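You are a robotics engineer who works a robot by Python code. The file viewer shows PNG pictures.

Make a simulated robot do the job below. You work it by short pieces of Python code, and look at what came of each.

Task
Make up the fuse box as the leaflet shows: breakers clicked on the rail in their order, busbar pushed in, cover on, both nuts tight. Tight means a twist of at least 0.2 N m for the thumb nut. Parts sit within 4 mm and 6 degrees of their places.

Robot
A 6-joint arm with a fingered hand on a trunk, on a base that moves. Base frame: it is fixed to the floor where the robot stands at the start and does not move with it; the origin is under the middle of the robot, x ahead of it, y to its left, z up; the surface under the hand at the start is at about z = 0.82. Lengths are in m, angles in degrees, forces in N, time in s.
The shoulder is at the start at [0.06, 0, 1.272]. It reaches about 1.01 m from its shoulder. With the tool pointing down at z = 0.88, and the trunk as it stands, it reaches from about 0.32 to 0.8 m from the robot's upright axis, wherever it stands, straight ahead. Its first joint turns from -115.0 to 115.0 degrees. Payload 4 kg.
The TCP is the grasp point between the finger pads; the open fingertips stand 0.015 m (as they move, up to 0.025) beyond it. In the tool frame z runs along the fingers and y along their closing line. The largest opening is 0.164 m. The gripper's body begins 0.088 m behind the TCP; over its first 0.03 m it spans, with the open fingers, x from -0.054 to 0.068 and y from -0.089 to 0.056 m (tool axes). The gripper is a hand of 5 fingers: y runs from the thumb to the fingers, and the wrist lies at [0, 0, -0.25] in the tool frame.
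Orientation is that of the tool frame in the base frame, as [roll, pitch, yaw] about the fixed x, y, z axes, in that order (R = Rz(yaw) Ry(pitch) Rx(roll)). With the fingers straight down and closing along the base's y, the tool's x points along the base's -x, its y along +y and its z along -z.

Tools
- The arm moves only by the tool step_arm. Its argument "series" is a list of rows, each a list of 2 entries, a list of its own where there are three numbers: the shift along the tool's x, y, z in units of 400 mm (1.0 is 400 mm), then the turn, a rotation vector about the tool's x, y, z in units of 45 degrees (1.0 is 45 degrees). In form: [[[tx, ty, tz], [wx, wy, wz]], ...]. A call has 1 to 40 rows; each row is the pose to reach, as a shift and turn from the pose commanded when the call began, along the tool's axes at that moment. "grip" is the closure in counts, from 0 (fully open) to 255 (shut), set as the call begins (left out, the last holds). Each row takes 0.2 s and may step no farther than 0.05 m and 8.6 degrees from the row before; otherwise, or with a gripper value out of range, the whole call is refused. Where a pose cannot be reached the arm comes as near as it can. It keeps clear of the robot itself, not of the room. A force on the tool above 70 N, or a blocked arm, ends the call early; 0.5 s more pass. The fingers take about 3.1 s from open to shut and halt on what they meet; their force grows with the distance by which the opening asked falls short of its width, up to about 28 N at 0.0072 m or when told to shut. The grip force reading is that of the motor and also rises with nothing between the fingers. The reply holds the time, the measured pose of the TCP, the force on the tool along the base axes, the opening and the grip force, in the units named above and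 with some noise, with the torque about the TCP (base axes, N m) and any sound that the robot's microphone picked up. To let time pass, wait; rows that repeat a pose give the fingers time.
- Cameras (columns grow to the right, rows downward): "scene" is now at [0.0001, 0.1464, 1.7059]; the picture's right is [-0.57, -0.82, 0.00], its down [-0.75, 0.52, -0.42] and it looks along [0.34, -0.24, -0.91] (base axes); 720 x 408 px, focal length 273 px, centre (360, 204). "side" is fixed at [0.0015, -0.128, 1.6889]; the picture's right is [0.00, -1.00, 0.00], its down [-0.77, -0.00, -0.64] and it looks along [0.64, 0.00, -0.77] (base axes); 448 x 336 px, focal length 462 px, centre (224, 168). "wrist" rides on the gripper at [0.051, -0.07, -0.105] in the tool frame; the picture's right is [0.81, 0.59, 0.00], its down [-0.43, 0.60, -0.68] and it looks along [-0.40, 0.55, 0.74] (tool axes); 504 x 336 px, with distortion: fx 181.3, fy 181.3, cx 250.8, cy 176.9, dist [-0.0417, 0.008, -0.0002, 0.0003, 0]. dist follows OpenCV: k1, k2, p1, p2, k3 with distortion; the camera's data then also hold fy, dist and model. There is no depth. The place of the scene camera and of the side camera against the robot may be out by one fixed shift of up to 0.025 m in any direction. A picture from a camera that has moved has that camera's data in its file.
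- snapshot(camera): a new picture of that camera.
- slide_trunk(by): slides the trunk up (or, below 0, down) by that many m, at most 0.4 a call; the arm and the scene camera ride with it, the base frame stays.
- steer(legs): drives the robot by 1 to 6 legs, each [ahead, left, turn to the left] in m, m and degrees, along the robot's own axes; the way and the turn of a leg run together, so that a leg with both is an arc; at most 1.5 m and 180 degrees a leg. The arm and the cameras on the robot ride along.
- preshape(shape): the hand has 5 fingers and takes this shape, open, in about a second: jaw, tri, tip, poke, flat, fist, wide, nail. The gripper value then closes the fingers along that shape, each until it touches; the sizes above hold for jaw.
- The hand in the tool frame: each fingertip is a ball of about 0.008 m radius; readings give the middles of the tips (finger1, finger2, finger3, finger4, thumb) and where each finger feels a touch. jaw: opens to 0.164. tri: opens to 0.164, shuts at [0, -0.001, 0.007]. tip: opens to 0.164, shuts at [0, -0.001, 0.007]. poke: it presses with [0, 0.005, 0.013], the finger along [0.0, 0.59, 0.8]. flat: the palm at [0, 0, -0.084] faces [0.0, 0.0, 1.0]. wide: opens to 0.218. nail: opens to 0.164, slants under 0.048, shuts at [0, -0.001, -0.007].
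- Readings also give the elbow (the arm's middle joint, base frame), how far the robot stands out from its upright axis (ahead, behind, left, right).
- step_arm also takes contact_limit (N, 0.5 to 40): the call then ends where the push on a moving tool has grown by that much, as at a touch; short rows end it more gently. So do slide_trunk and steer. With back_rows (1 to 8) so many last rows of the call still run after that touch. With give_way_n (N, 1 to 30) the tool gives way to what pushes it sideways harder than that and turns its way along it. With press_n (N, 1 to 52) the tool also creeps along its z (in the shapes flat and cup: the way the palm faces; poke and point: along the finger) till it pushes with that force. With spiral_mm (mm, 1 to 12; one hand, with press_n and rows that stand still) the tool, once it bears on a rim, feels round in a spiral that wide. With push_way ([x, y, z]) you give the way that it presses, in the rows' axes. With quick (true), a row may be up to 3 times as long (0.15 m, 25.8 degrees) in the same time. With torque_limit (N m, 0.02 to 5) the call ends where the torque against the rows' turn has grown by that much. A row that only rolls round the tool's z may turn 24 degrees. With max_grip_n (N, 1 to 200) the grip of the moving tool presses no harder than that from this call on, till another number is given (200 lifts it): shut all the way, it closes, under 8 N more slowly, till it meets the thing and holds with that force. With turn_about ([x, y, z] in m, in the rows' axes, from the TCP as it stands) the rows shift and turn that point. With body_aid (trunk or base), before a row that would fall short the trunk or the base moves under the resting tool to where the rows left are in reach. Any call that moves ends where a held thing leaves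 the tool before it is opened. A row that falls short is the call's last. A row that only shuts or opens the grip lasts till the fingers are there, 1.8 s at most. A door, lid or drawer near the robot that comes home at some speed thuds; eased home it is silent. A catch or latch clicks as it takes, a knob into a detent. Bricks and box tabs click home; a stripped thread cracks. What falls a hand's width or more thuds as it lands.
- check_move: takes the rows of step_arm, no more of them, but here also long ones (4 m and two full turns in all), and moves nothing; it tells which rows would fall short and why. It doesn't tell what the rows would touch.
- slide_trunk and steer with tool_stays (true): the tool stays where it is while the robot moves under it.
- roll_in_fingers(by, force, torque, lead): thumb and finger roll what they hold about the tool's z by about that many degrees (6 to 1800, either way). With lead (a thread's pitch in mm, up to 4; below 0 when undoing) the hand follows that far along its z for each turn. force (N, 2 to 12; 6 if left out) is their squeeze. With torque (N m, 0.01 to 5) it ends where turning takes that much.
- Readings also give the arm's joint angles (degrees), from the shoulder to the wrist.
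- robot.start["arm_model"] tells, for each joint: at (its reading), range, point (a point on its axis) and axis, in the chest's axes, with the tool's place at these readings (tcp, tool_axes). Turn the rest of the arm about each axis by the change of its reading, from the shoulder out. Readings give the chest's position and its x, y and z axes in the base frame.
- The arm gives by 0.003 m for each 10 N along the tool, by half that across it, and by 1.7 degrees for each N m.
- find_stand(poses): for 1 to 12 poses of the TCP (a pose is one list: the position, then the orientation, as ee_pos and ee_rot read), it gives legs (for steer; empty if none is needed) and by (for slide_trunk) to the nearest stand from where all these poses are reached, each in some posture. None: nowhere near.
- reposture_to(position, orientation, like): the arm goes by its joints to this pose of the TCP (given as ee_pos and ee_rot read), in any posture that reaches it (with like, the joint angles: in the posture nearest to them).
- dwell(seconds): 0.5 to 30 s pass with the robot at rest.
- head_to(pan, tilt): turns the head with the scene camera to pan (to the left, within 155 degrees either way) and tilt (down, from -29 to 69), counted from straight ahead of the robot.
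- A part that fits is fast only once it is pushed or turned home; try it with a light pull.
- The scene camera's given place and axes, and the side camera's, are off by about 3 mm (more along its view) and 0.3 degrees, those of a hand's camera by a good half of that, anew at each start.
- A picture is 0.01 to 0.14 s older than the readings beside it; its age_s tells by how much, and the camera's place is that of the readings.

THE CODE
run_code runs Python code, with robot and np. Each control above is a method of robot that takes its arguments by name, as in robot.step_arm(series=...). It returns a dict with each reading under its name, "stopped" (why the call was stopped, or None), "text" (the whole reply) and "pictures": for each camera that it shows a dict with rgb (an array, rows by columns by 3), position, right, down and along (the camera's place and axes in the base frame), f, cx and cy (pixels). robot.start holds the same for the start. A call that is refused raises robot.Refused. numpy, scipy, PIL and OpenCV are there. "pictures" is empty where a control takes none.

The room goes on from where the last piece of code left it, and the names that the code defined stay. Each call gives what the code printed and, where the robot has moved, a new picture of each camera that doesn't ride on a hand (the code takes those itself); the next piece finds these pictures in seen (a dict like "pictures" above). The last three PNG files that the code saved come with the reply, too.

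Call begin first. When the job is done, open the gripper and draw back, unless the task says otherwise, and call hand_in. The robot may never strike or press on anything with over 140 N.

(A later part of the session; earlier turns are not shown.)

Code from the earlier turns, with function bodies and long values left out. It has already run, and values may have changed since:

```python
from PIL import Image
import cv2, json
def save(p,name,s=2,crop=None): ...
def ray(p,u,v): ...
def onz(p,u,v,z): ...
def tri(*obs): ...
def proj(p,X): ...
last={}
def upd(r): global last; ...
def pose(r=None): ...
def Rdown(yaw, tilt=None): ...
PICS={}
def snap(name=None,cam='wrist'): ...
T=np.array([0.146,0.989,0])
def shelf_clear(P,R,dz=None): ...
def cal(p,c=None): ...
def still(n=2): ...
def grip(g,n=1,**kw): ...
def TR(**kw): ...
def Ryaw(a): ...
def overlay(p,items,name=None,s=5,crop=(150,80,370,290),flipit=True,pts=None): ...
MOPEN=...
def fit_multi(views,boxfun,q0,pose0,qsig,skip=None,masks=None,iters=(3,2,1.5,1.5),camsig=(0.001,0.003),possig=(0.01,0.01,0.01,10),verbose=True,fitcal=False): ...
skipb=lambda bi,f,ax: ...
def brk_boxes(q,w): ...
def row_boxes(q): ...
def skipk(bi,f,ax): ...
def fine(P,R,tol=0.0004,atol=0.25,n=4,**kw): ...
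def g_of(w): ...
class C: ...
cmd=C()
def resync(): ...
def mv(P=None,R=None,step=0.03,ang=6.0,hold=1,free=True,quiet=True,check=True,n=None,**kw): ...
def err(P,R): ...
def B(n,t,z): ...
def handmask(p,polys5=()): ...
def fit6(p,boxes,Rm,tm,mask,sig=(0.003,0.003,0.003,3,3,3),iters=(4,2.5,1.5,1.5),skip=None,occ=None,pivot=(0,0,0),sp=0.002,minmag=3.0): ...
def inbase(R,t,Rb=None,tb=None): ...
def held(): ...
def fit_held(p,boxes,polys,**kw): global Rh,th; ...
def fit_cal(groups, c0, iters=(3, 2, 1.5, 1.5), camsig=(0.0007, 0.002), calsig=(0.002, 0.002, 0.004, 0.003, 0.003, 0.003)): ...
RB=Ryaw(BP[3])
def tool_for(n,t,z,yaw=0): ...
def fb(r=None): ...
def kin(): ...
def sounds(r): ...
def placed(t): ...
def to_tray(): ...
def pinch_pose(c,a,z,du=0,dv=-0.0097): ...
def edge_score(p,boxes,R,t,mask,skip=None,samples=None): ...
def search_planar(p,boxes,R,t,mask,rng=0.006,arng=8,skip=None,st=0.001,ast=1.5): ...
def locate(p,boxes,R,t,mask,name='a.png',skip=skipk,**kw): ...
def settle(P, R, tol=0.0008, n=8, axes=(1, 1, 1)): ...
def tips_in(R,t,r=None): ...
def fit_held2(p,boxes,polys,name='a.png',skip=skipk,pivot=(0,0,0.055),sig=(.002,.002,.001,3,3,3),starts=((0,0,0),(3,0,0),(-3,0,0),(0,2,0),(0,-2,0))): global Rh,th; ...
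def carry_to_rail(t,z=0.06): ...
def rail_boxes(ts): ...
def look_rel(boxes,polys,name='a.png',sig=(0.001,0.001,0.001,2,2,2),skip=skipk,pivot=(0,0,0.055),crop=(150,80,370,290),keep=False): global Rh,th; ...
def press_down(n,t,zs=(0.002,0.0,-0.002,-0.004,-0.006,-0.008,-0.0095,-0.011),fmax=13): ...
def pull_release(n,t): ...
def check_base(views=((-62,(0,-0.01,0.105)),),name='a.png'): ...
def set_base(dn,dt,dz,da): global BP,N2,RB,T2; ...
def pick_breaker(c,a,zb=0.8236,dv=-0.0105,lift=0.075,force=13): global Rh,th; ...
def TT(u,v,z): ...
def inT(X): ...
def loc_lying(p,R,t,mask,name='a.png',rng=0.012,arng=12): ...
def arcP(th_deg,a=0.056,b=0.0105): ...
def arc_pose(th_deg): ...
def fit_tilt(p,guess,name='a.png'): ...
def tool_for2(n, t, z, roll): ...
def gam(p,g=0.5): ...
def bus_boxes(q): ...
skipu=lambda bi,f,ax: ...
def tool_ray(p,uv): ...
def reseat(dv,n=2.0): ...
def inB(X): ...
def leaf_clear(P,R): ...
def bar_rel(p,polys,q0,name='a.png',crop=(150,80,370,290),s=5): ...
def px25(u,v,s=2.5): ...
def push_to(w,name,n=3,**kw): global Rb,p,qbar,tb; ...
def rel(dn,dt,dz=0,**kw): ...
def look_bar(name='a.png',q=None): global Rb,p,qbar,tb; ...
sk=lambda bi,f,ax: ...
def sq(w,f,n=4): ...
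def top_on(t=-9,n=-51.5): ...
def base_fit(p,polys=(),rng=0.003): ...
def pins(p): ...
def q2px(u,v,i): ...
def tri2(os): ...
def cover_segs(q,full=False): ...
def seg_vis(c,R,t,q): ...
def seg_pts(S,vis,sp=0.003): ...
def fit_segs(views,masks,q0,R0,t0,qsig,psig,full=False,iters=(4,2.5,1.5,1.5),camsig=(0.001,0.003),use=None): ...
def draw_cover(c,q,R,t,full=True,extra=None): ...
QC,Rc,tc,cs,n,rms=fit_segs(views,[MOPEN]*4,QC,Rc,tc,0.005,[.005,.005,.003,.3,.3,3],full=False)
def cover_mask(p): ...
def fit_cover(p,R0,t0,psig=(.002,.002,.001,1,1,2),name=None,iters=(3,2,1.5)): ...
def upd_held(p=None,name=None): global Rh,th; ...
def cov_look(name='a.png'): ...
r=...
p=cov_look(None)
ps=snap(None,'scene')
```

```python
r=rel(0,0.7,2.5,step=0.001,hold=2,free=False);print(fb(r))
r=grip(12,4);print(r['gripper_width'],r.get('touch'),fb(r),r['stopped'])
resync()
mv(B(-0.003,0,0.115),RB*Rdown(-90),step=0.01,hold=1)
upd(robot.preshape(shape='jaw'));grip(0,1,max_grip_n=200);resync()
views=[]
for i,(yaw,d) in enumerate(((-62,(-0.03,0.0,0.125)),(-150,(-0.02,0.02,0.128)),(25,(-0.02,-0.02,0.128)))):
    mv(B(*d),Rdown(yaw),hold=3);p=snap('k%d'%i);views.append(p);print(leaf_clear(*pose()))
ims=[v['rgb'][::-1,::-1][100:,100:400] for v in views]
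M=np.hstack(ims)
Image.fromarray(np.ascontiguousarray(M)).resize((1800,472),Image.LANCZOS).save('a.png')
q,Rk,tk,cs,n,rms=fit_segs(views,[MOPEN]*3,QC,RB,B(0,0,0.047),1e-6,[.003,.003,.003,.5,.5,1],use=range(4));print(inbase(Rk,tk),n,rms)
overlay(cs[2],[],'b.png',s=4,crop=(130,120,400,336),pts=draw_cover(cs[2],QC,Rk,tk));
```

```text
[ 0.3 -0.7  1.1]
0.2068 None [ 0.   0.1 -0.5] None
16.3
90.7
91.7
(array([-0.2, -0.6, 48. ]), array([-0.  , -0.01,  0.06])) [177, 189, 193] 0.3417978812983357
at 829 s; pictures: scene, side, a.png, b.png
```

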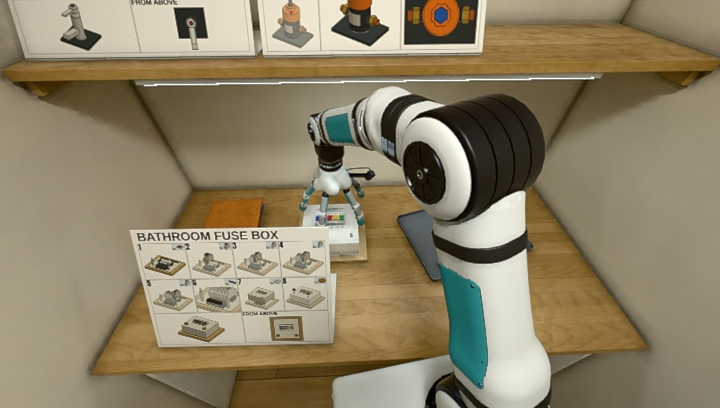

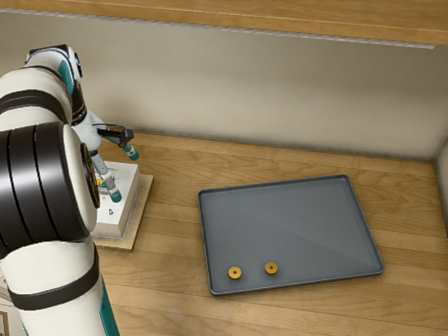

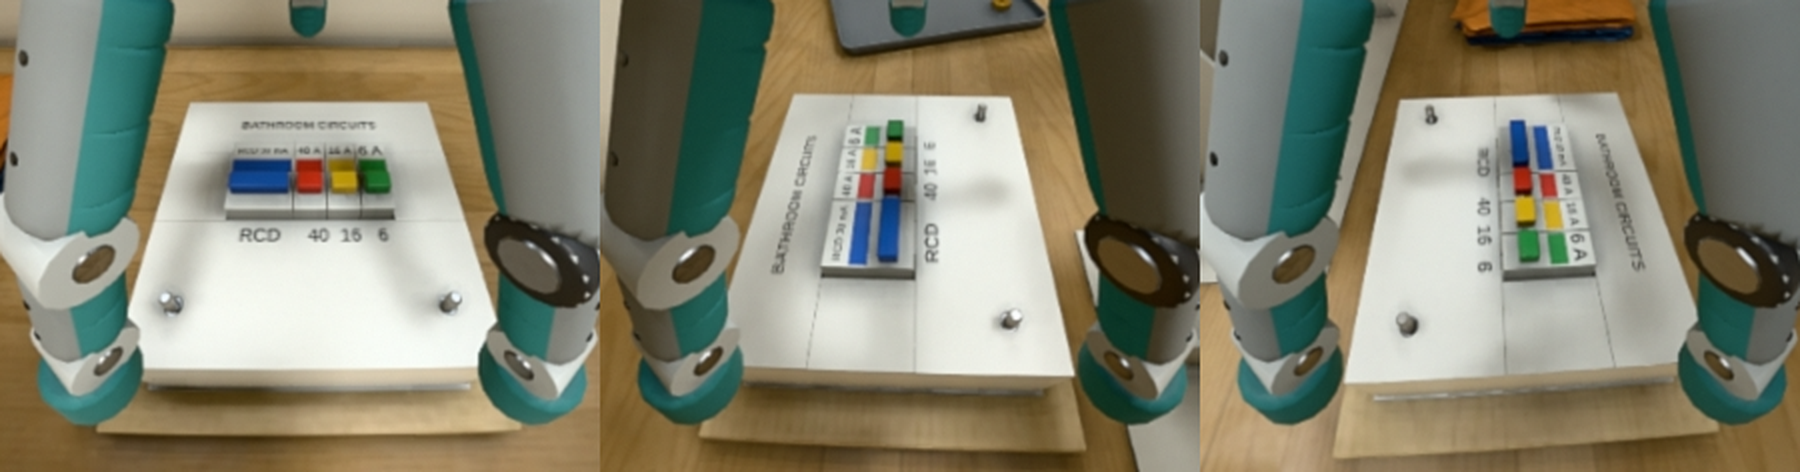

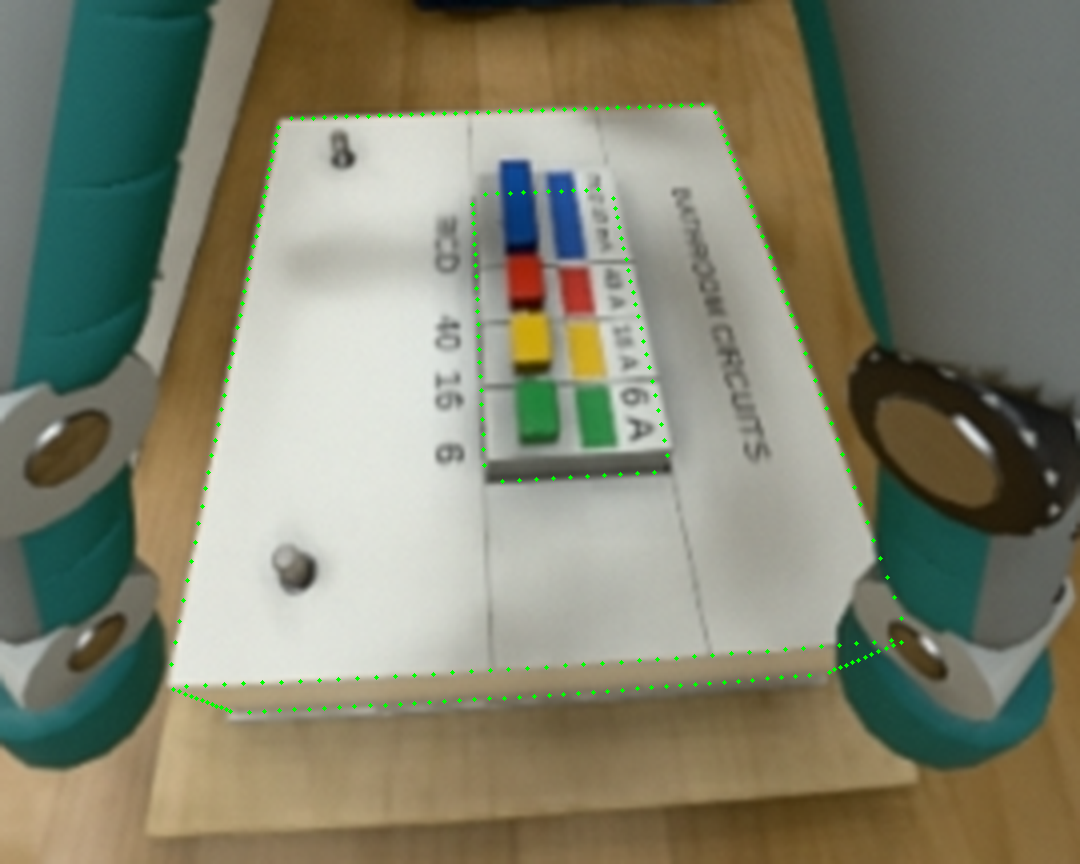

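```python
RK,TK=Rk,tk;kviews=views
mv([0.50,-0.15,0.96],Rdown(25),hold=0)
nv=[]
for i,(yaw,P) in enumerate(((25,(0.447,-0.20,0.885)),(-55,(0.447,-0.187,0.885)),(-140,(0.447,-0.175,0.885)))):
    mv(P,Rdown(yaw),hold=3);p=snap('n%d'%i);nv.append(p)
ims=[v['rgb'][::-1,::-1][120:320,150:350] for v in nv]
M=np.hstack(ims)
Image.fromarray(np.ascontiguousarray(M)).resize((1800,600),Image.LANCZOS).save('a.png')
```

```text
at 841 s; pictures: scene, side, a.png
```

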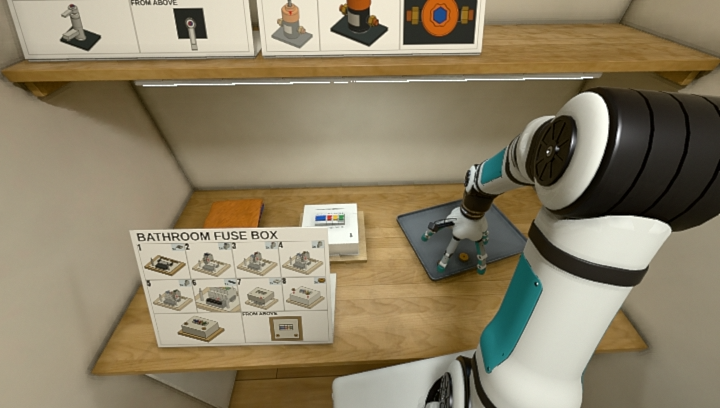

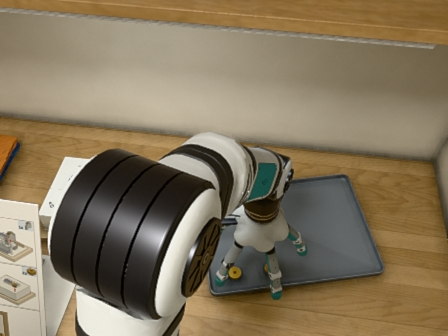

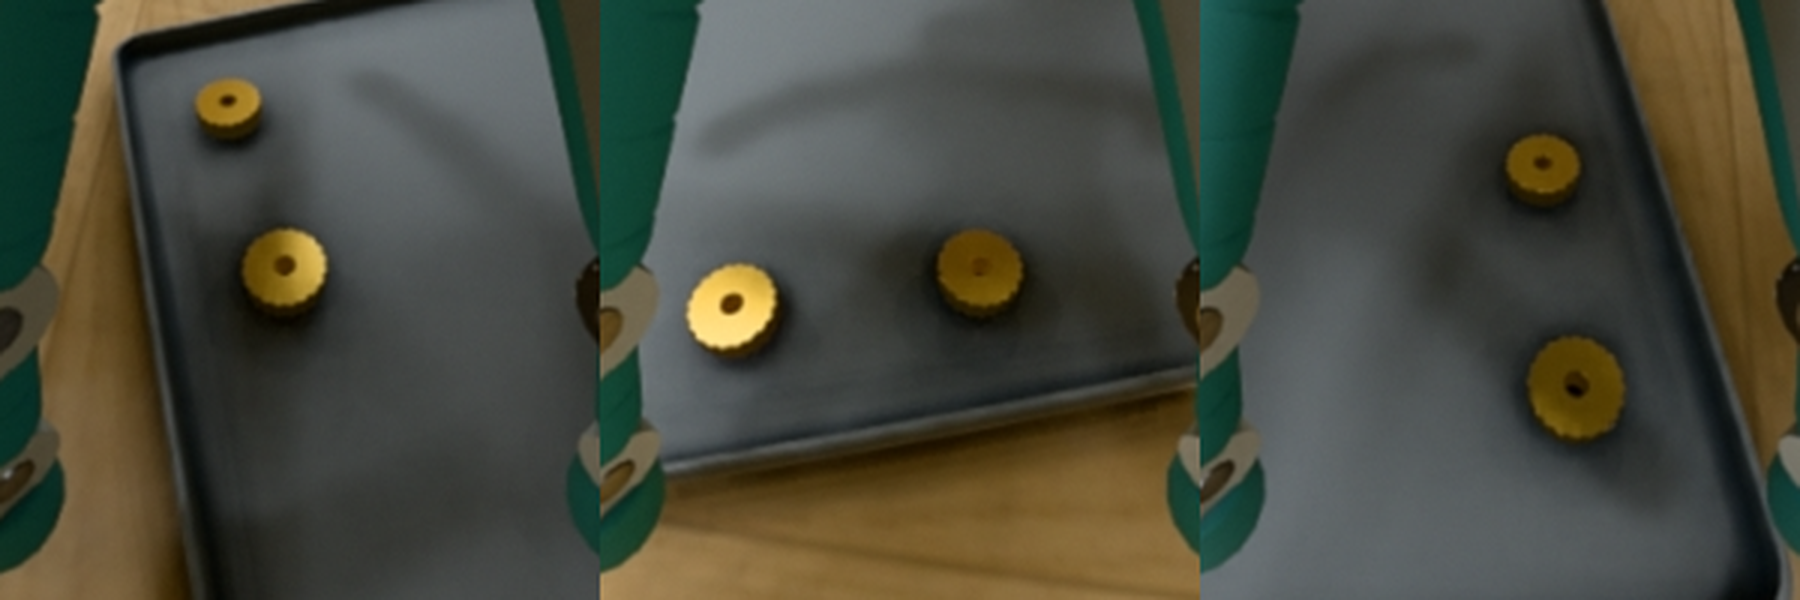

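```python
def n2px(u,v,i): return np.array([503,335])-np.array([(u-600*i+.5)/3-.5+150,(v+.5)/3-.5+120])
oL={0:(227.5,100.5),1:(731,303),2:(1576,384)};oR={0:(285,265),1:(981,266),2:(1542.5,162.5)}
NL=tri(*[(cal(nv[i]),*n2px(*uv,i)) for i,uv in oL.items()]);NR=tri(*[(cal(nv[i]),*n2px(*uv,i)) for i,uv in oR.items()]);print(NL,NR)
NL,NR=NL[0],NR[0]
def circ(c,r,n=36,R=None):
    a=np.linspace(0,2*np.pi,n,endpoint=False);X=np.stack([r*np.cos(a),r*np.sin(a),0*a],1)
    return c+(X if R is None else R.apply(X))
ims=[]
for i in range(3):
    c=cal(nv[i]);pts=[]
    for N,o in ((NL,oL),(NR,oR)):
        X=onz(c,*n2px(*o[i],i),N[2]);pts+=list(circ(X,0.0135,24))+list(circ(X-[0,0,0.010],0.0135,12))+list(circ(X,0.003,8))
    ims.append(overlay(c,[],None,s=6,crop=(150,120,350,320),pts=pts))
Image.fromarray(np.hstack([ims[0][100:750,300:750],ims[2][150:,550:1000][100:750]])).save('a.png')
Image.fromarray(ims[1][400:800,100:900]).save('b.png')
print(inT(NL),inT(NR))
```

```text
(array([ 0.4282, -0.1328,  0.8368]), [0.0003, 0.0001, 0.0003]) (array([ 0.439 , -0.2068,  0.8367]), [0.0007, 0.0006, 0.0004])
[-153.4  174.3   13. ] [-153.3   99.5   12.9]
at 841 s; pictures: a.png, b.png
```

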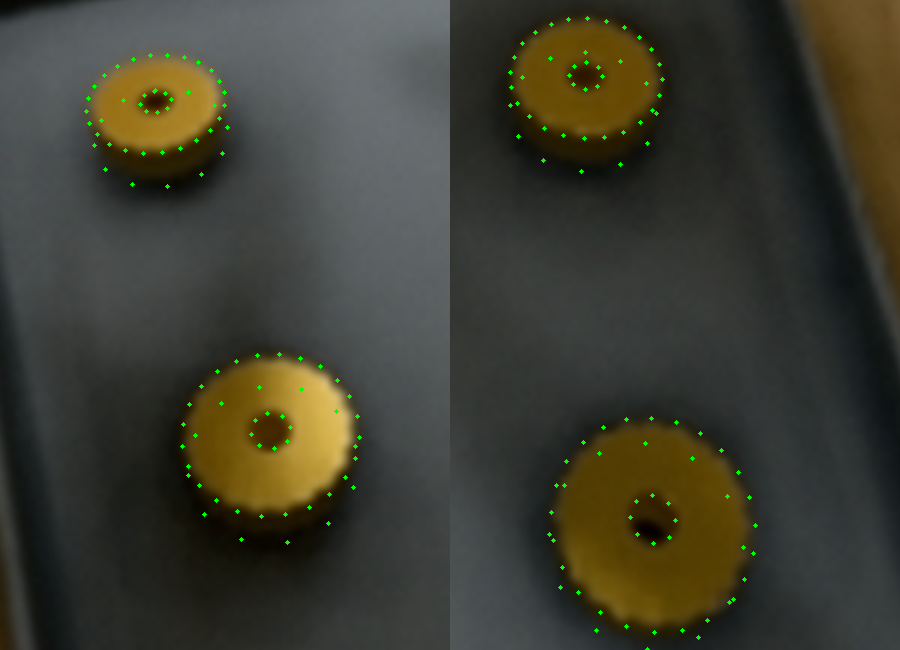

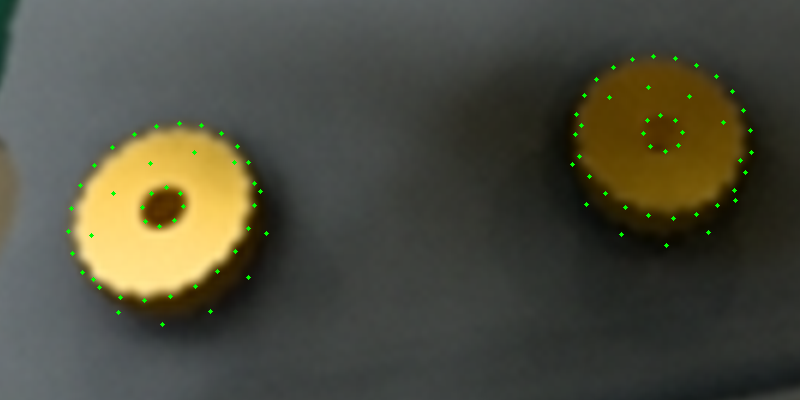

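```python
for i,uv in ((0,(140,230)),(0,(170,400)),(1,(900,425)),(1,(1050,397)),(2,(1680,250)),(2,(1730,400)),(0,(200,28))):
    print(i,inT(onz(cal(nv[i]),*n2px(*uv,i),0.834)))
ims=[]
for i in range(3):
    c=cal(kviews[i]);pts=[]
    for s in (1,-1):
        pts+=list(circ(B(-0.067,0.064*s,0.061),0.003,8))+list(circ(B(-0.067,0.064*s,0.048),0.004,8))
    im=overlay(c,[],None,s=12,crop=(0,0,504,336),pts=pts)
    for s in (1,-1):
        uv=proj(c,B(-0.067,0.064*s,0.055)[None])[0];u,v=((np.array([503,335])-uv)*12).astype(int);ims.append(im[v-170:v+170,u-170:u+170])
Image.fromarray(np.vstack([np.hstack(ims[0::2]),np.hstack(ims[1::2])])).save('a.png')
ims=[PICS[k]['rgb'][::-1,::-1] for k in ('c3','bb2','bb1','k2')]
M=np.vstack([np.hstack(ims[:2]),np.hstack(ims[2:])])
Image.fromarray(np.ascontiguousarray(M)).resize((1512,1008),Image.LANCZOS).save('b.png')
```

```text
0 [-193.5  128.3   10.2]
0 [-192.7   73.6   10.2]
1 [-192.6  130.3   10.2]
1 [-192.7   89.8   10.2]
2 [-193.6  136.3   10.2]
2 [-194.3  181.1   10.2]
0 [-153.9  226.8   10.2]
at 841 s; pictures: a.png, b.png
```

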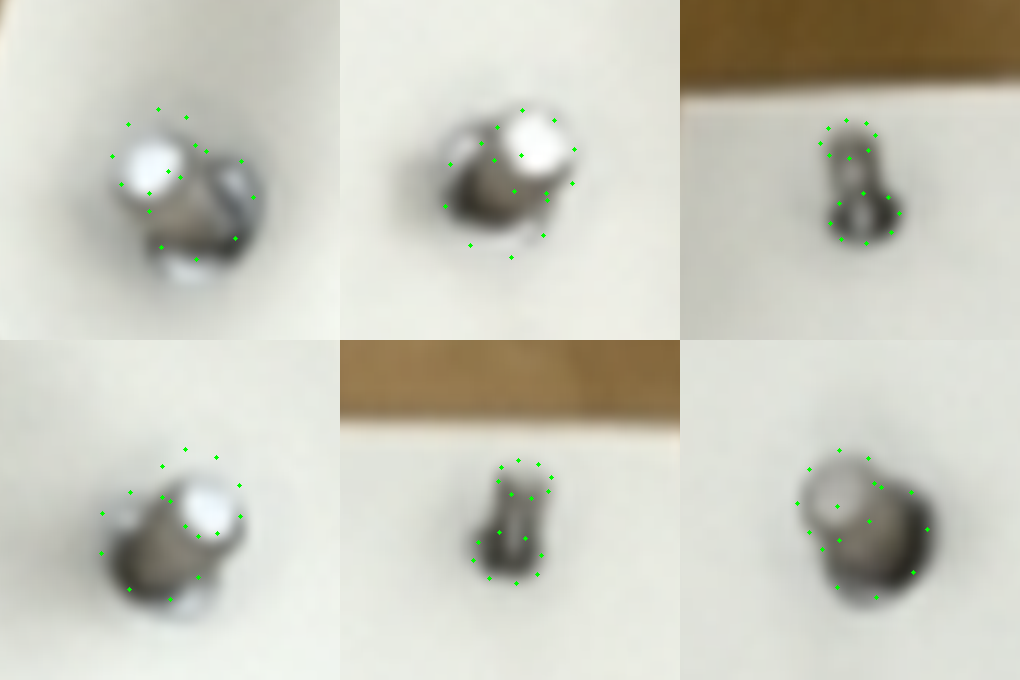

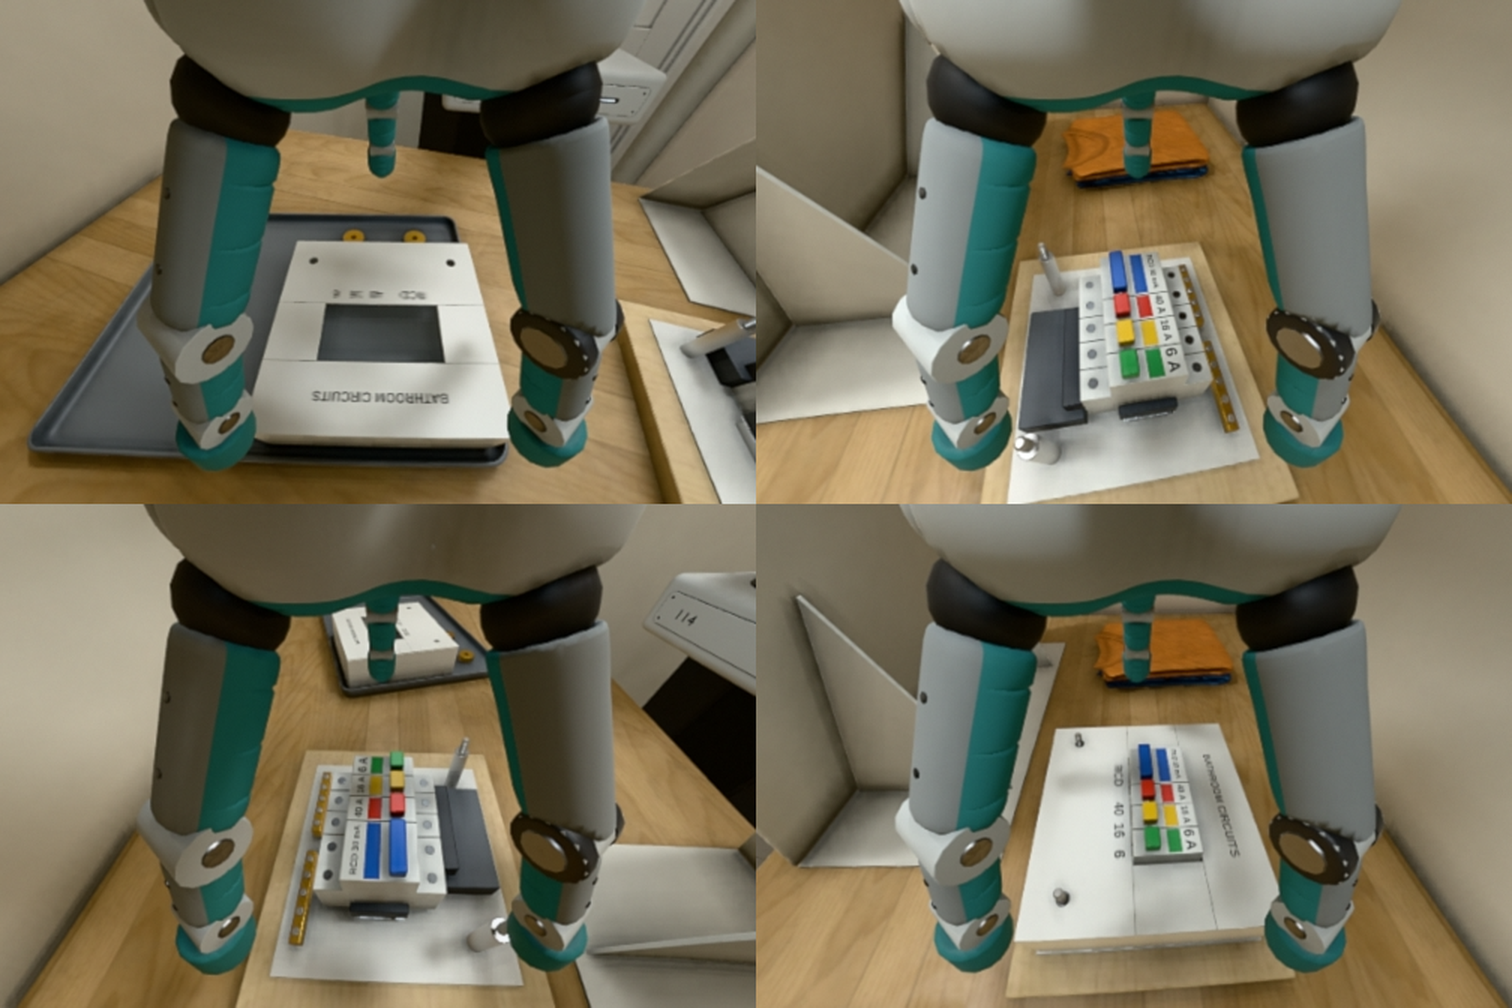

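```python
def on_t(c,uv,t):
    o,d=ray(c,*uv);o2=inB(o);d2=RB.inv().apply(d);return o2+d2*(t-o2[1])/d2[1]
print('apex',on_t(cal(PICS['k2']),q2px(800,596,3),68),'edge',on_t(cal(PICS['k2']),q2px(915,703,3),68),'foot',on_t(cal(PICS['k2']),q2px(858,790,3),68))
q,Rk,tk,cs,n,rms=fit_segs(kviews,[MOPEN]*3,QC,RB,B(0,0,0.047),1e-6,[.003,.003,.003,.5,.5,1],use=range(4))
tops={1:[(153,168),(536-340,143),(851-680,143)],-1:[(208,512-340),(523-340,483-340),(837-680,497-340)]}
ST={}
for s in(1,-1):
    ob=[]
    for i in range(3):
        uv=proj(cal(kviews[i]),B(-0.067,0.064*s,0.055)[None])[0];u,v=((np.array([503,335])-uv)*12).astype(int)
        x=(u-170+tops[s][i][0]+.5)/12-.5;y=(v-170+tops[s][i][1]+.5)/12-.5;ob.append((cs[i],503-x,335-y))
    X,e=tri(*ob);ST[s]=X;print(s,inB(X),e,Rk.inv().apply(X-tk)*1000)
```

```text
apex [-212.2977   68.      179.7318] edge [-191.4476   68.       98.2838] foot [-326.032    68.      -20.2007]
1 [-67.4066  63.7395  60.0714] [0.0003, 0.0003, 0.0004] [-67.1728  64.3626  12.068 ]
-1 [-67.5561 -64.521   59.6179] [0.0003, 0.0003, 0.0002] [-67.4602 -63.8976  11.6119]
at 841 s; pictures: none, as the robot has not moved
```

```python
def hole_px(p,X,w=7):
    c=cal(p);u0=proj(c,np.array(X)[None])[0];im=p['rgb'].astype(float)[...,:2].mean(2)
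    for _ in range(3):
        x0,y0=np.round(u0).astype(int);W=im[y0-w:y0+w+1,x0-w:x0+w+1];yy,xx=np.mgrid[y0-w:y0+w+1,x0-w:x0+w+1];rr=np.hypot(xx-u0[0],yy-u0[1])
        ref=np.median(W[(rr>w-1.5)&(rr<=w)]);g=np.clip((ref*0.85-W)/(ref*0.2),0,1)*(rr<=w-1)
        if g.sum()<2: return None
        u0=np.array([(xx*g).sum(),(yy*g).sum()])/g.sum()
    return u0
def approach_nut(N,yaw=20):
    R=Rdown(yaw);mv([N[0],N[1],0.875],R,hold=1);grip(g_of(0.040),2,max_grip_n=6)
    mv([N[0],N[1],0.853],R,step=0.008,hold=3)
    p=snap();u=hole_px(p,N);X=None if u is None else onz(cal(p),*u,N[2]);print('seen',None if X is None else (X-N)*1000,'tcp',(pose()[0]-N)*1000)
    overlay(cal(p),[],'a.png',s=6,crop=(190,120,330,260),pts=np.vstack([circ(N,0.013,24),circ(N,0.003,8)]))
    return p
p=approach_nut(NR)
```

```text
Traceback (most recent call last):
  File "code144", line 15, in <module>
    p=approach_nut(NR)
  File "code144", line 10, in approach_nut
    R=Rdown(yaw);mv([N[0],N[1],0.875],R,hold=1);grip(g_of(0.040),2,max_grip_n=6)
                 ~~^^^^^^^^^^^^^^^^^^^^^^^^^^^^
  File "code25", line 9, in mv
    if c<0.006: raise RuntimeError(f'shelf clearance {c}')
                ^^^^^^^^^^^^^^^^^^^^^^^^^^^^^^^^^^^^^^^^^^
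RuntimeError: shelf clearance -0.073
at 841 s; pictures: none, as the robot has not moved
```

```python
N=np.array([T[1],-T[0],0.]);print(shelf_clear(np.array([0.6023,0.1781,0.9756]),Rdown(-98)))
p=approach_nut(NR)
```

```text
0.025
seen [-0.2159 -0.1872  0.    ] tcp [ 0.4151 -1.0582 16.1386]
at 851 s; pictures: scene, side, a.png
```

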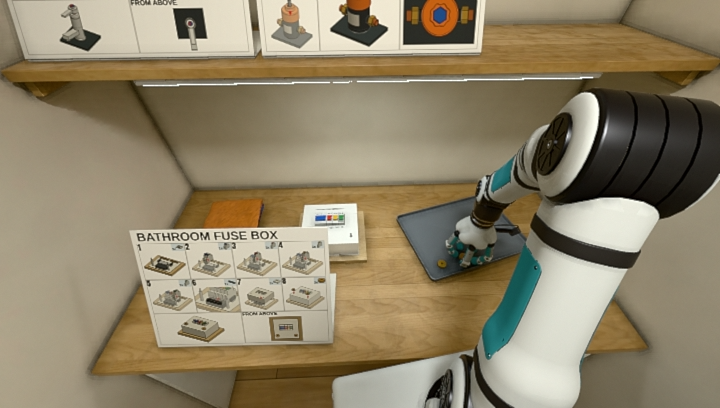

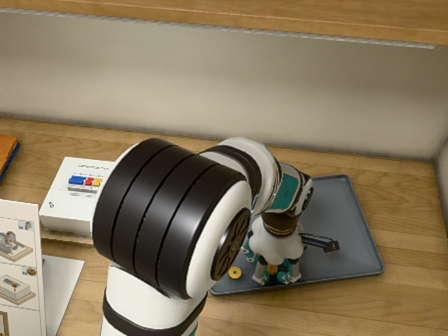

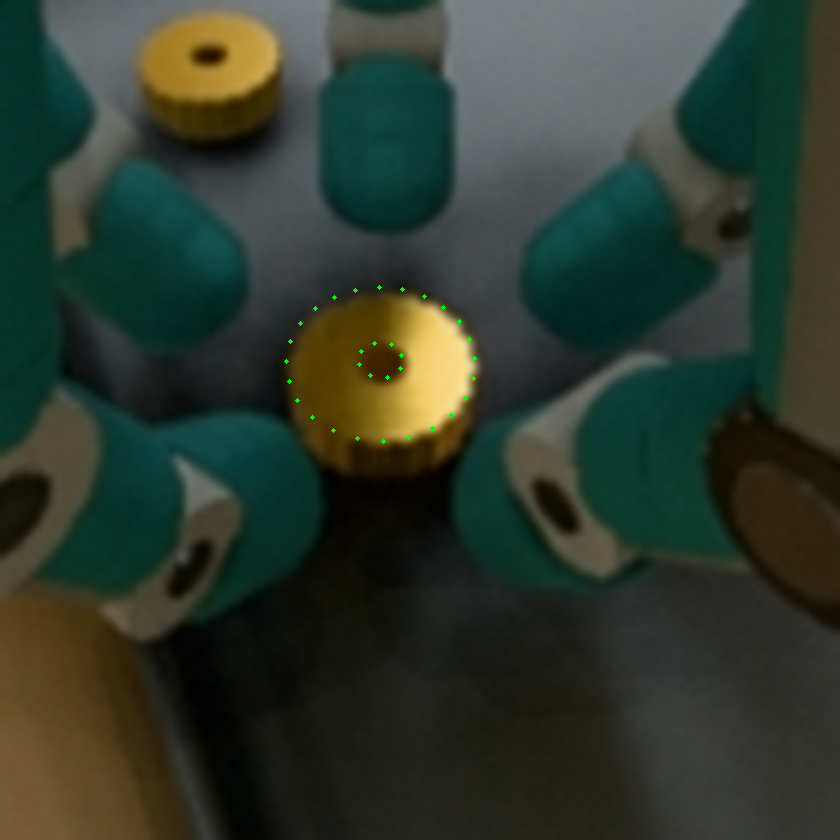

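```python
def pick_nut(Nn):
    grip(g_of(0.035),2)
    r=mv([Nn[0],Nn[1],0.8415],step=0.003,hold=3);print(r['ft_force'],r.get('touch'),pose()[0],r['gripper_width'])
    r=grip(g_of(0.015),6,max_grip_n=6);print(r['gripper_width'],r['finger_force'],r['ft_force']);print(r['fingertips']);print(r['touch'])
    p=snap();P,R=p['ee'];u=hole_px(p,Nn);print('hole px',u,'in tool',R.inv().apply(onz(cal(p),*u,Nn[2])-P)*1000)
    save(p['rgb'][::-1,::-1],'a.png',6,(190,120,330,260));return p
p=pick_nut(NR)
```

```text
[0.3, -0.3, -0.4] None [ 0.44   -0.2054  0.8406] 0.0342
0.0229 3.8 [1.3, 1.1, -0.7]
[[0.0176, -0.0057, 0.006], [0.0112, 0.0147, 0.005], [-0.0108, 0.0148, 0.0064], [-0.0179, -0.0065, 0.0053], [-0.001, -0.0186, 0.0057]]
[[0.0116, -0.0044, 0.0061], [0.0066, 0.0112, 0.0063], [-0.0085, 0.0094, 0.0058], [-0.0113, -0.0039, 0.005], [0.0011, -0.0123, 0.0063]]
hole px [250.1129 163.7854] in tool [ 0.3946 -0.0348  3.8379]
at 856 s; pictures: scene, side, a.png
```

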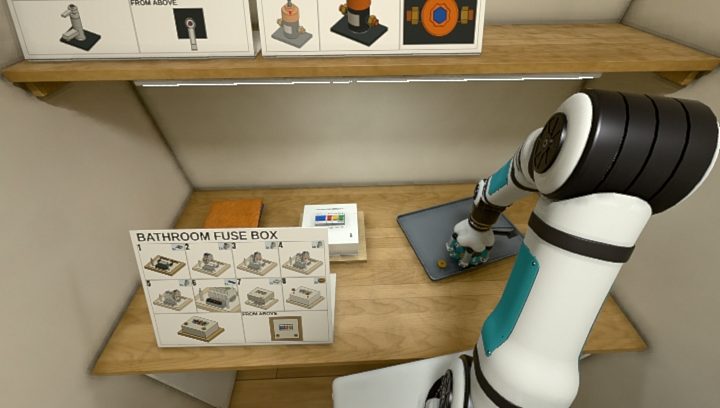

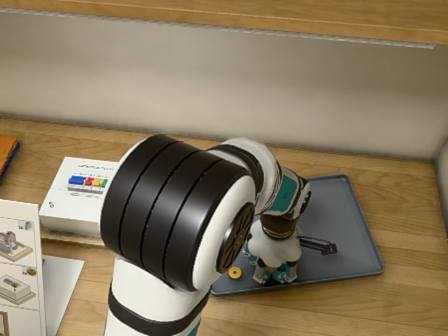

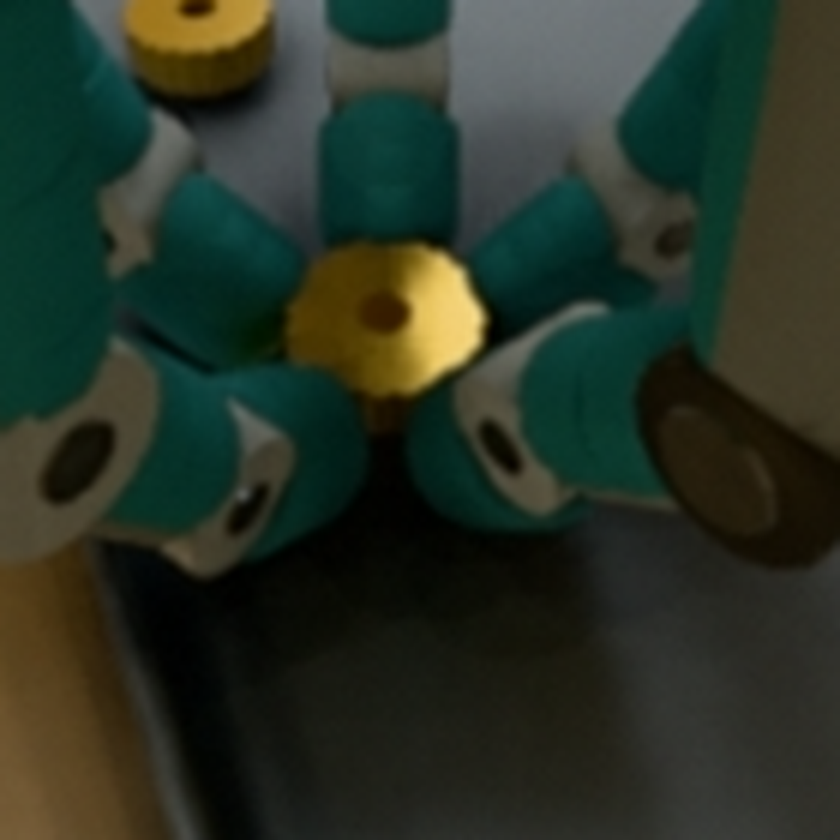

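```python
def carry_to(s,yaw):
    r=grip(g_of(0.010),3,max_grip_n=10);print(r['gripper_width'],r['finger_force'])
    mv(cmd.P+[0,0,0.02],step=0.005,hold=1);print(last['touch'])
    mv(np.r_[cmd.P[:2],0.95],step=0.02,hold=0)
    X=ST[s];tgt=np.r_[X[:2],0.95];print(leaf_clear(tgt,Rdown(yaw)),shelf_clear(tgt,Rdown(yaw)))
    mv(B(-0.05,-0.16,0.104),Rdown(min(yaw,30)),step=0.025,hold=0)
    mv(tgt,Rdown(yaw),step=0.02,hold=1)
    mv(np.r_[X[:2],X[2]+0.0163+0.015],step=0.006,hold=3)
    p=snap();save(p['rgb'][::-1,::-1],'a.png',6,(170,110,350,290));print(last['touch'],last['gripper_width']);return p
p=carry_to(-1,25)
print([l for l in last['text'].split('\n') if 'allow' in l])
```

```text
0.0226 7.5
[[0.0122, -0.0046, 0.0065], [0.0076, 0.0111, 0.0064], [-0.0083, 0.0097, 0.0064], [-0.011, -0.0035, 0.0063], [-0.0007, -0.0114, 0.0063]]
49.0 0.076
[[0.0129, -0.0038, 0.0057], [0.0077, 0.0099, 0.0063], [-0.008, 0.0095, 0.0057], [-0.0114, -0.0044, 0.0053], [-0.0002, -0.0124, 0.0061]] 0.0226
["joints allow a turn about the tool's z of: [270.0, -70.0]"]
at 865 s; pictures: scene, side, a.png
```

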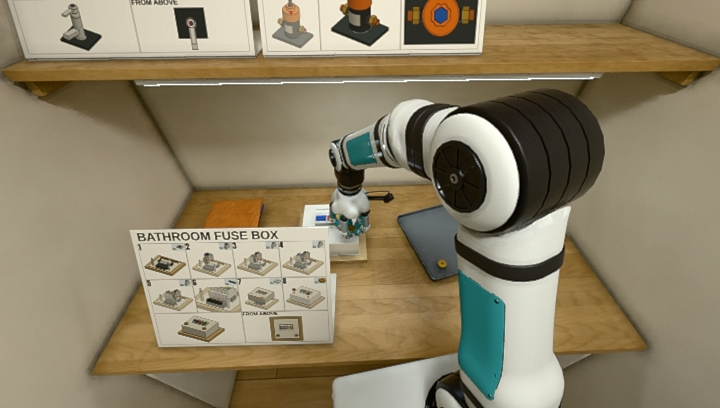

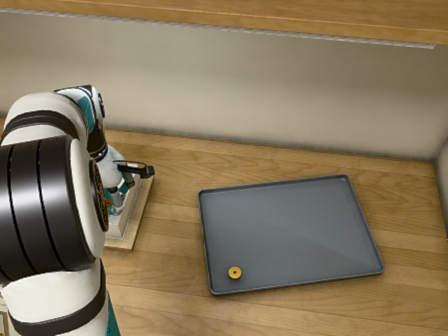

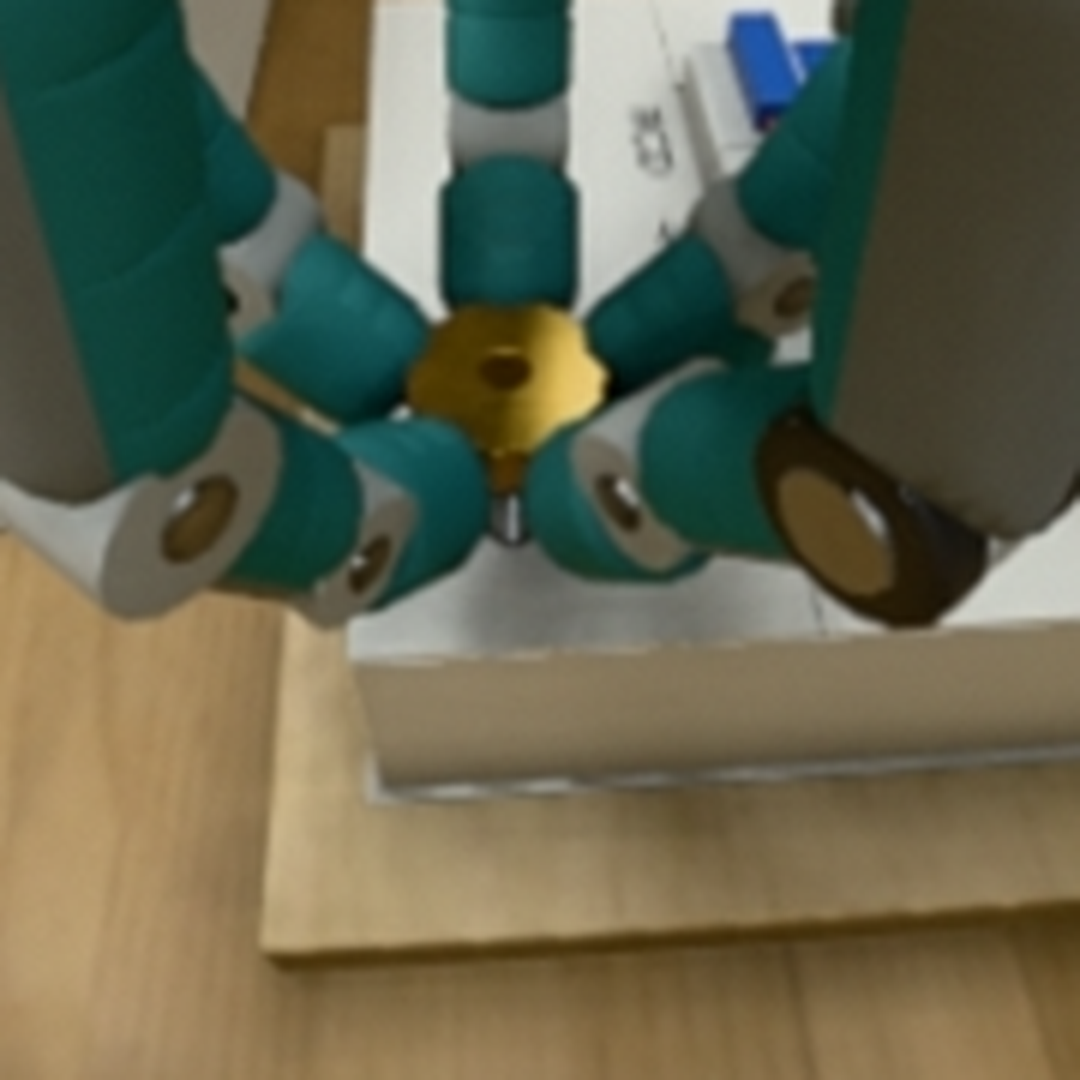

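```python
def nut_mask(p):
    m=handmask(p);f=m[::-1,::-1].astype(np.uint8).copy()
    for pl in ([(-250,-300),(200,-300),(200,60),(330,200),(440,290),(600,290),(700,190),(830,-300),(1500,-300),(1300,520),(1000,600),(930,650),(720,590),(560,600),(510,560),(340,650),(100,640),(-150,520)],[(430,-300),(590,-300),(590,300),(430,300)]):
        cv2.fillPoly(f,[np.round(np.array(pl)/6+[170,110]).astype(np.int32)],1)
    return cv2.dilate(f,np.ones((3,3),np.uint8))[::-1,::-1].astype(bool)
def nut_rel(s,zt=0.0038,name=None):
    p=snap();P,R=p['ee'];c=cal(p)
    q,R2,t2,cs,n,rms=fit_segs([p],[nut_mask(p)],QC,RK,TK,1e-6,[.002,.002,.0007,.1,.1,.4],camsig=(1e-6,1e-6),iters=(3,2,1.5),full=True,use=(0,1,2,3,8,9,10,11,12,13,14,15))
    Xs=R2.apply(RK.inv().apply(ST[s]-TK))+t2
    X0=P+R.apply([0,0,zt]);u=hole_px(p,X0,6);Xn=onz(c,*u,X0[2])
    d=(Xn-Xs)*1000;lat=np.array(c['right']);lat[2]=0;lat/=np.linalg.norm(lat)
    print('nut-stud (box)',np.round(RB.inv().apply(d),1),'lateral',round(d@lat,2),'dir',np.round(RB.inv().apply(lat),2),'tcp-stud',np.round(RB.inv().apply(P-ST[s])*1000,1),'hole px',np.round(u,1),n)
    if name: overlay(c,[],name,s=4,crop=(120,60,400,336),pts=np.vstack([draw_cover(c,QC,R2,t2),circ(np.r_[Xs[:2],t2[2]],0.004,8)]))
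    return d@lat,lat
a1,l1=nut_rel(-1,name='a.png')
mv(None,Rdown(-5),hold=3);a0,l0=nut_rel(-1)
mv(None,Rdown(85),hold=3);a2,l2=nut_rel(-1,name='b.png')
off=np.linalg.lstsq(np.array([l1[:2],l0[:2],l2[:2]]),np.array([a1,a0,a2]),rcond=None)[0];print('offset world',off)
print([l for l in last['text'].split('\n') if 'allow' in l])
```

```text
nut-stud (box) [-1.5 -0.7 27. ] lateral 1.5 dir [-1.    0.05  0.  ] tcp-stud [-0.3  0.3 31.1] hole px [249.7 163.2] [176]
nut-stud (box) [-0.3 -0.7 27.3] lateral -0.08 dir [-0.84  0.55  0.  ] tcp-stud [ 0.2  1.1 31.3] hole px [249.  163.6] [99]
nut-stud (box) [ 0.4  1.  25. ] lateral -1.06 dir [-0.55 -0.84  0.  ] tcp-stud [-1.5 -1.2 31.1] hole px [248.9 162.9] [102]
offset world [-0.2757  0.9473]
["joints allow a turn about the tool's z of: [330.0, -10.0]"]
at 871 s; pictures: scene, side, a.png, b.png
```

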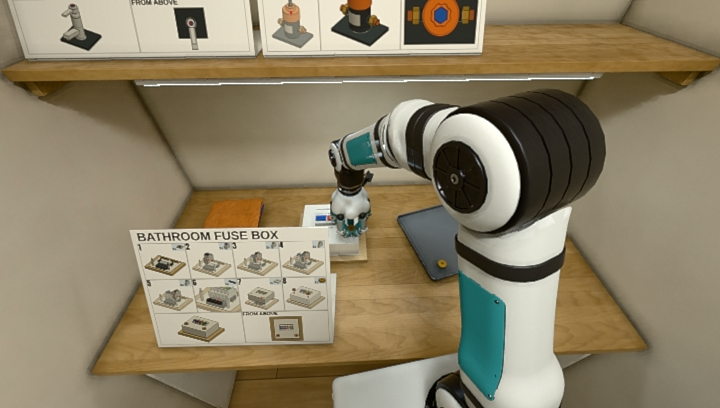

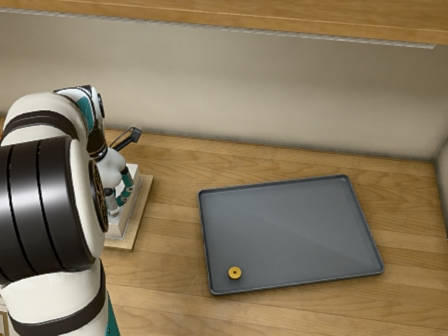

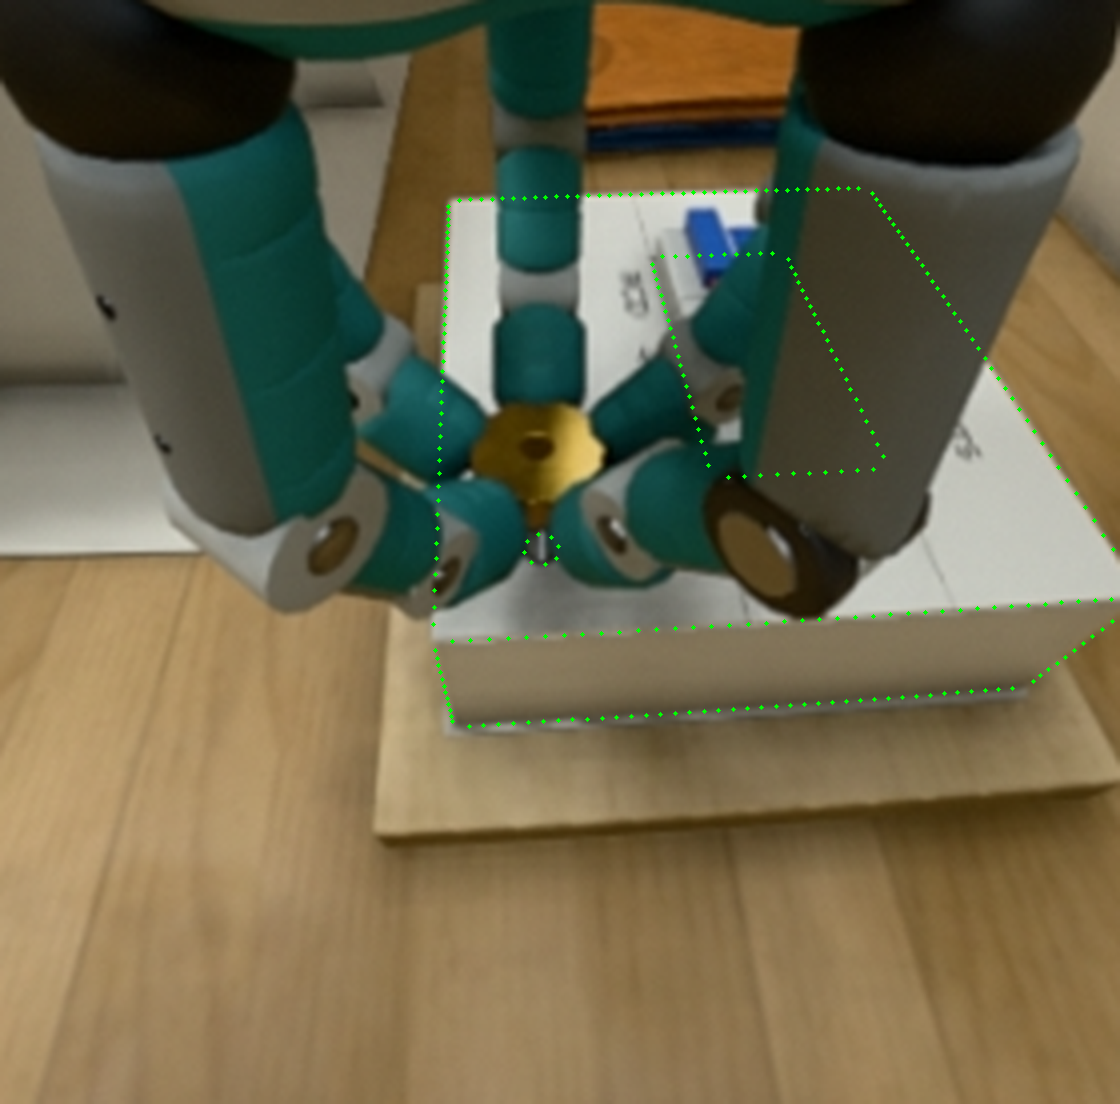

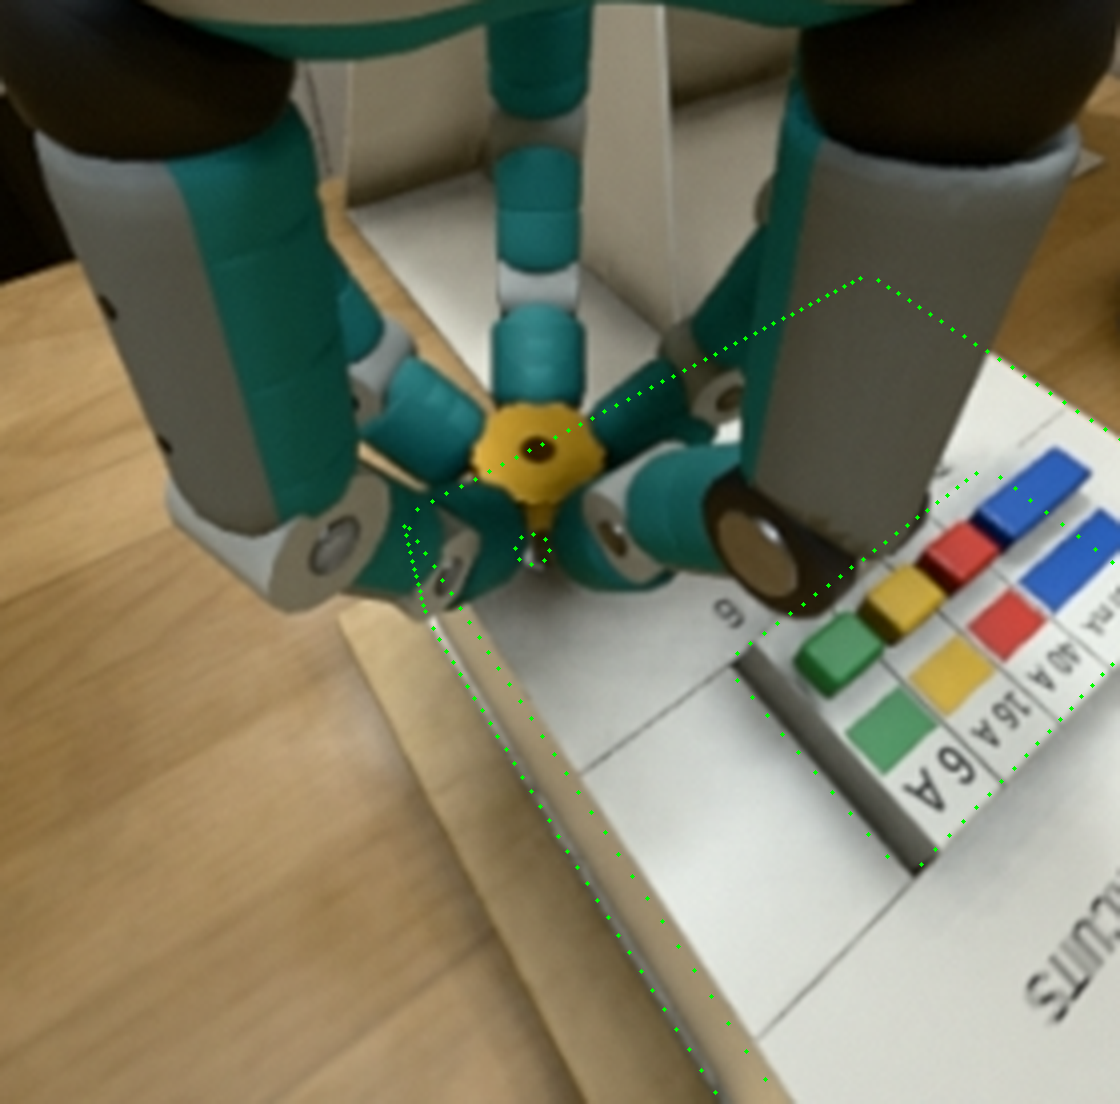

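```python
Xs=ST[-1]
def zrel(s): return np.round(RB.inv().apply(pose()[0]-ST[s])*1000,1)
r=mv(np.r_[Xs[:2],Xs[2]+0.020],step=0.003,hold=2,contact_limit=3);print(zrel(-1),fb(r))
r=mv(np.r_[Xs[:2],Xs[2]+0.009],step=0.0007,hold=2,contact_limit=3,free=False);print(zrel(-1),fb(r),sounds(r))
r=upd(robot.step_arm(series=still(6),press_n=3));resync();print(zrel(-1),fb(r),r['ft_torque'],sounds(r),r['touch'])
p=snap();save(p['rgb'][::-1,::-1],'a.png',7,(190,120,330,260))
ps=snap(None,'scene');save(ps['rgb'],'b.png',12,(315,195,385,265))
```

```text
[-0.8  1.5 18.4] [ 0.2  0.1 -0.2]
 ee_pos=[0.5307, 0.1238, 0.9173] ee_rot=[-180.0, 0.0, -95.2] ft_force=[-1.3, 0.6, 0.3] ft_torque=[0.04, -0.01, 0.03] gripper_width=0.0231 finger_force=8.9 STOP:stopped in row 15: the force on the tool changed by as much as was asked; the commanded pose now lies on the row's line, as far along as the tool got
    > touch: [[0.0122, -0.0037, 0.0061], [0.0067, 0.0099, 0.0062], [-0.0081, 0.0098, 0.0061], [-0.0108, -0.0035, 0.0065], [0.0001, -0.0116, 0.0061]]
    > joints allow a turn about the tool's z of: [330.0, -10.0]
    > stopped in row 15: the force on the tool changed by as much as was asked; the commanded pose now lies on the row's line, as far along as the tool got
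[ 0.5  1.1 11.4] [-1.4  0.4  0.3] []
[-0.2  0.2 10.4] [-1.8  2.3  1.3] [0.02, 0.02, 0.04] [] [[0.0119, -0.0039, 0.0056], [0.0067, 0.0098, 0.0065], [-0.0082, 0.0105, 0.0055], [-0.0122, -0.0041, 0.0058], [0.0001, -0.0118, 0.0054]]
at 877 s; pictures: scene, side, a.png, b.png
```

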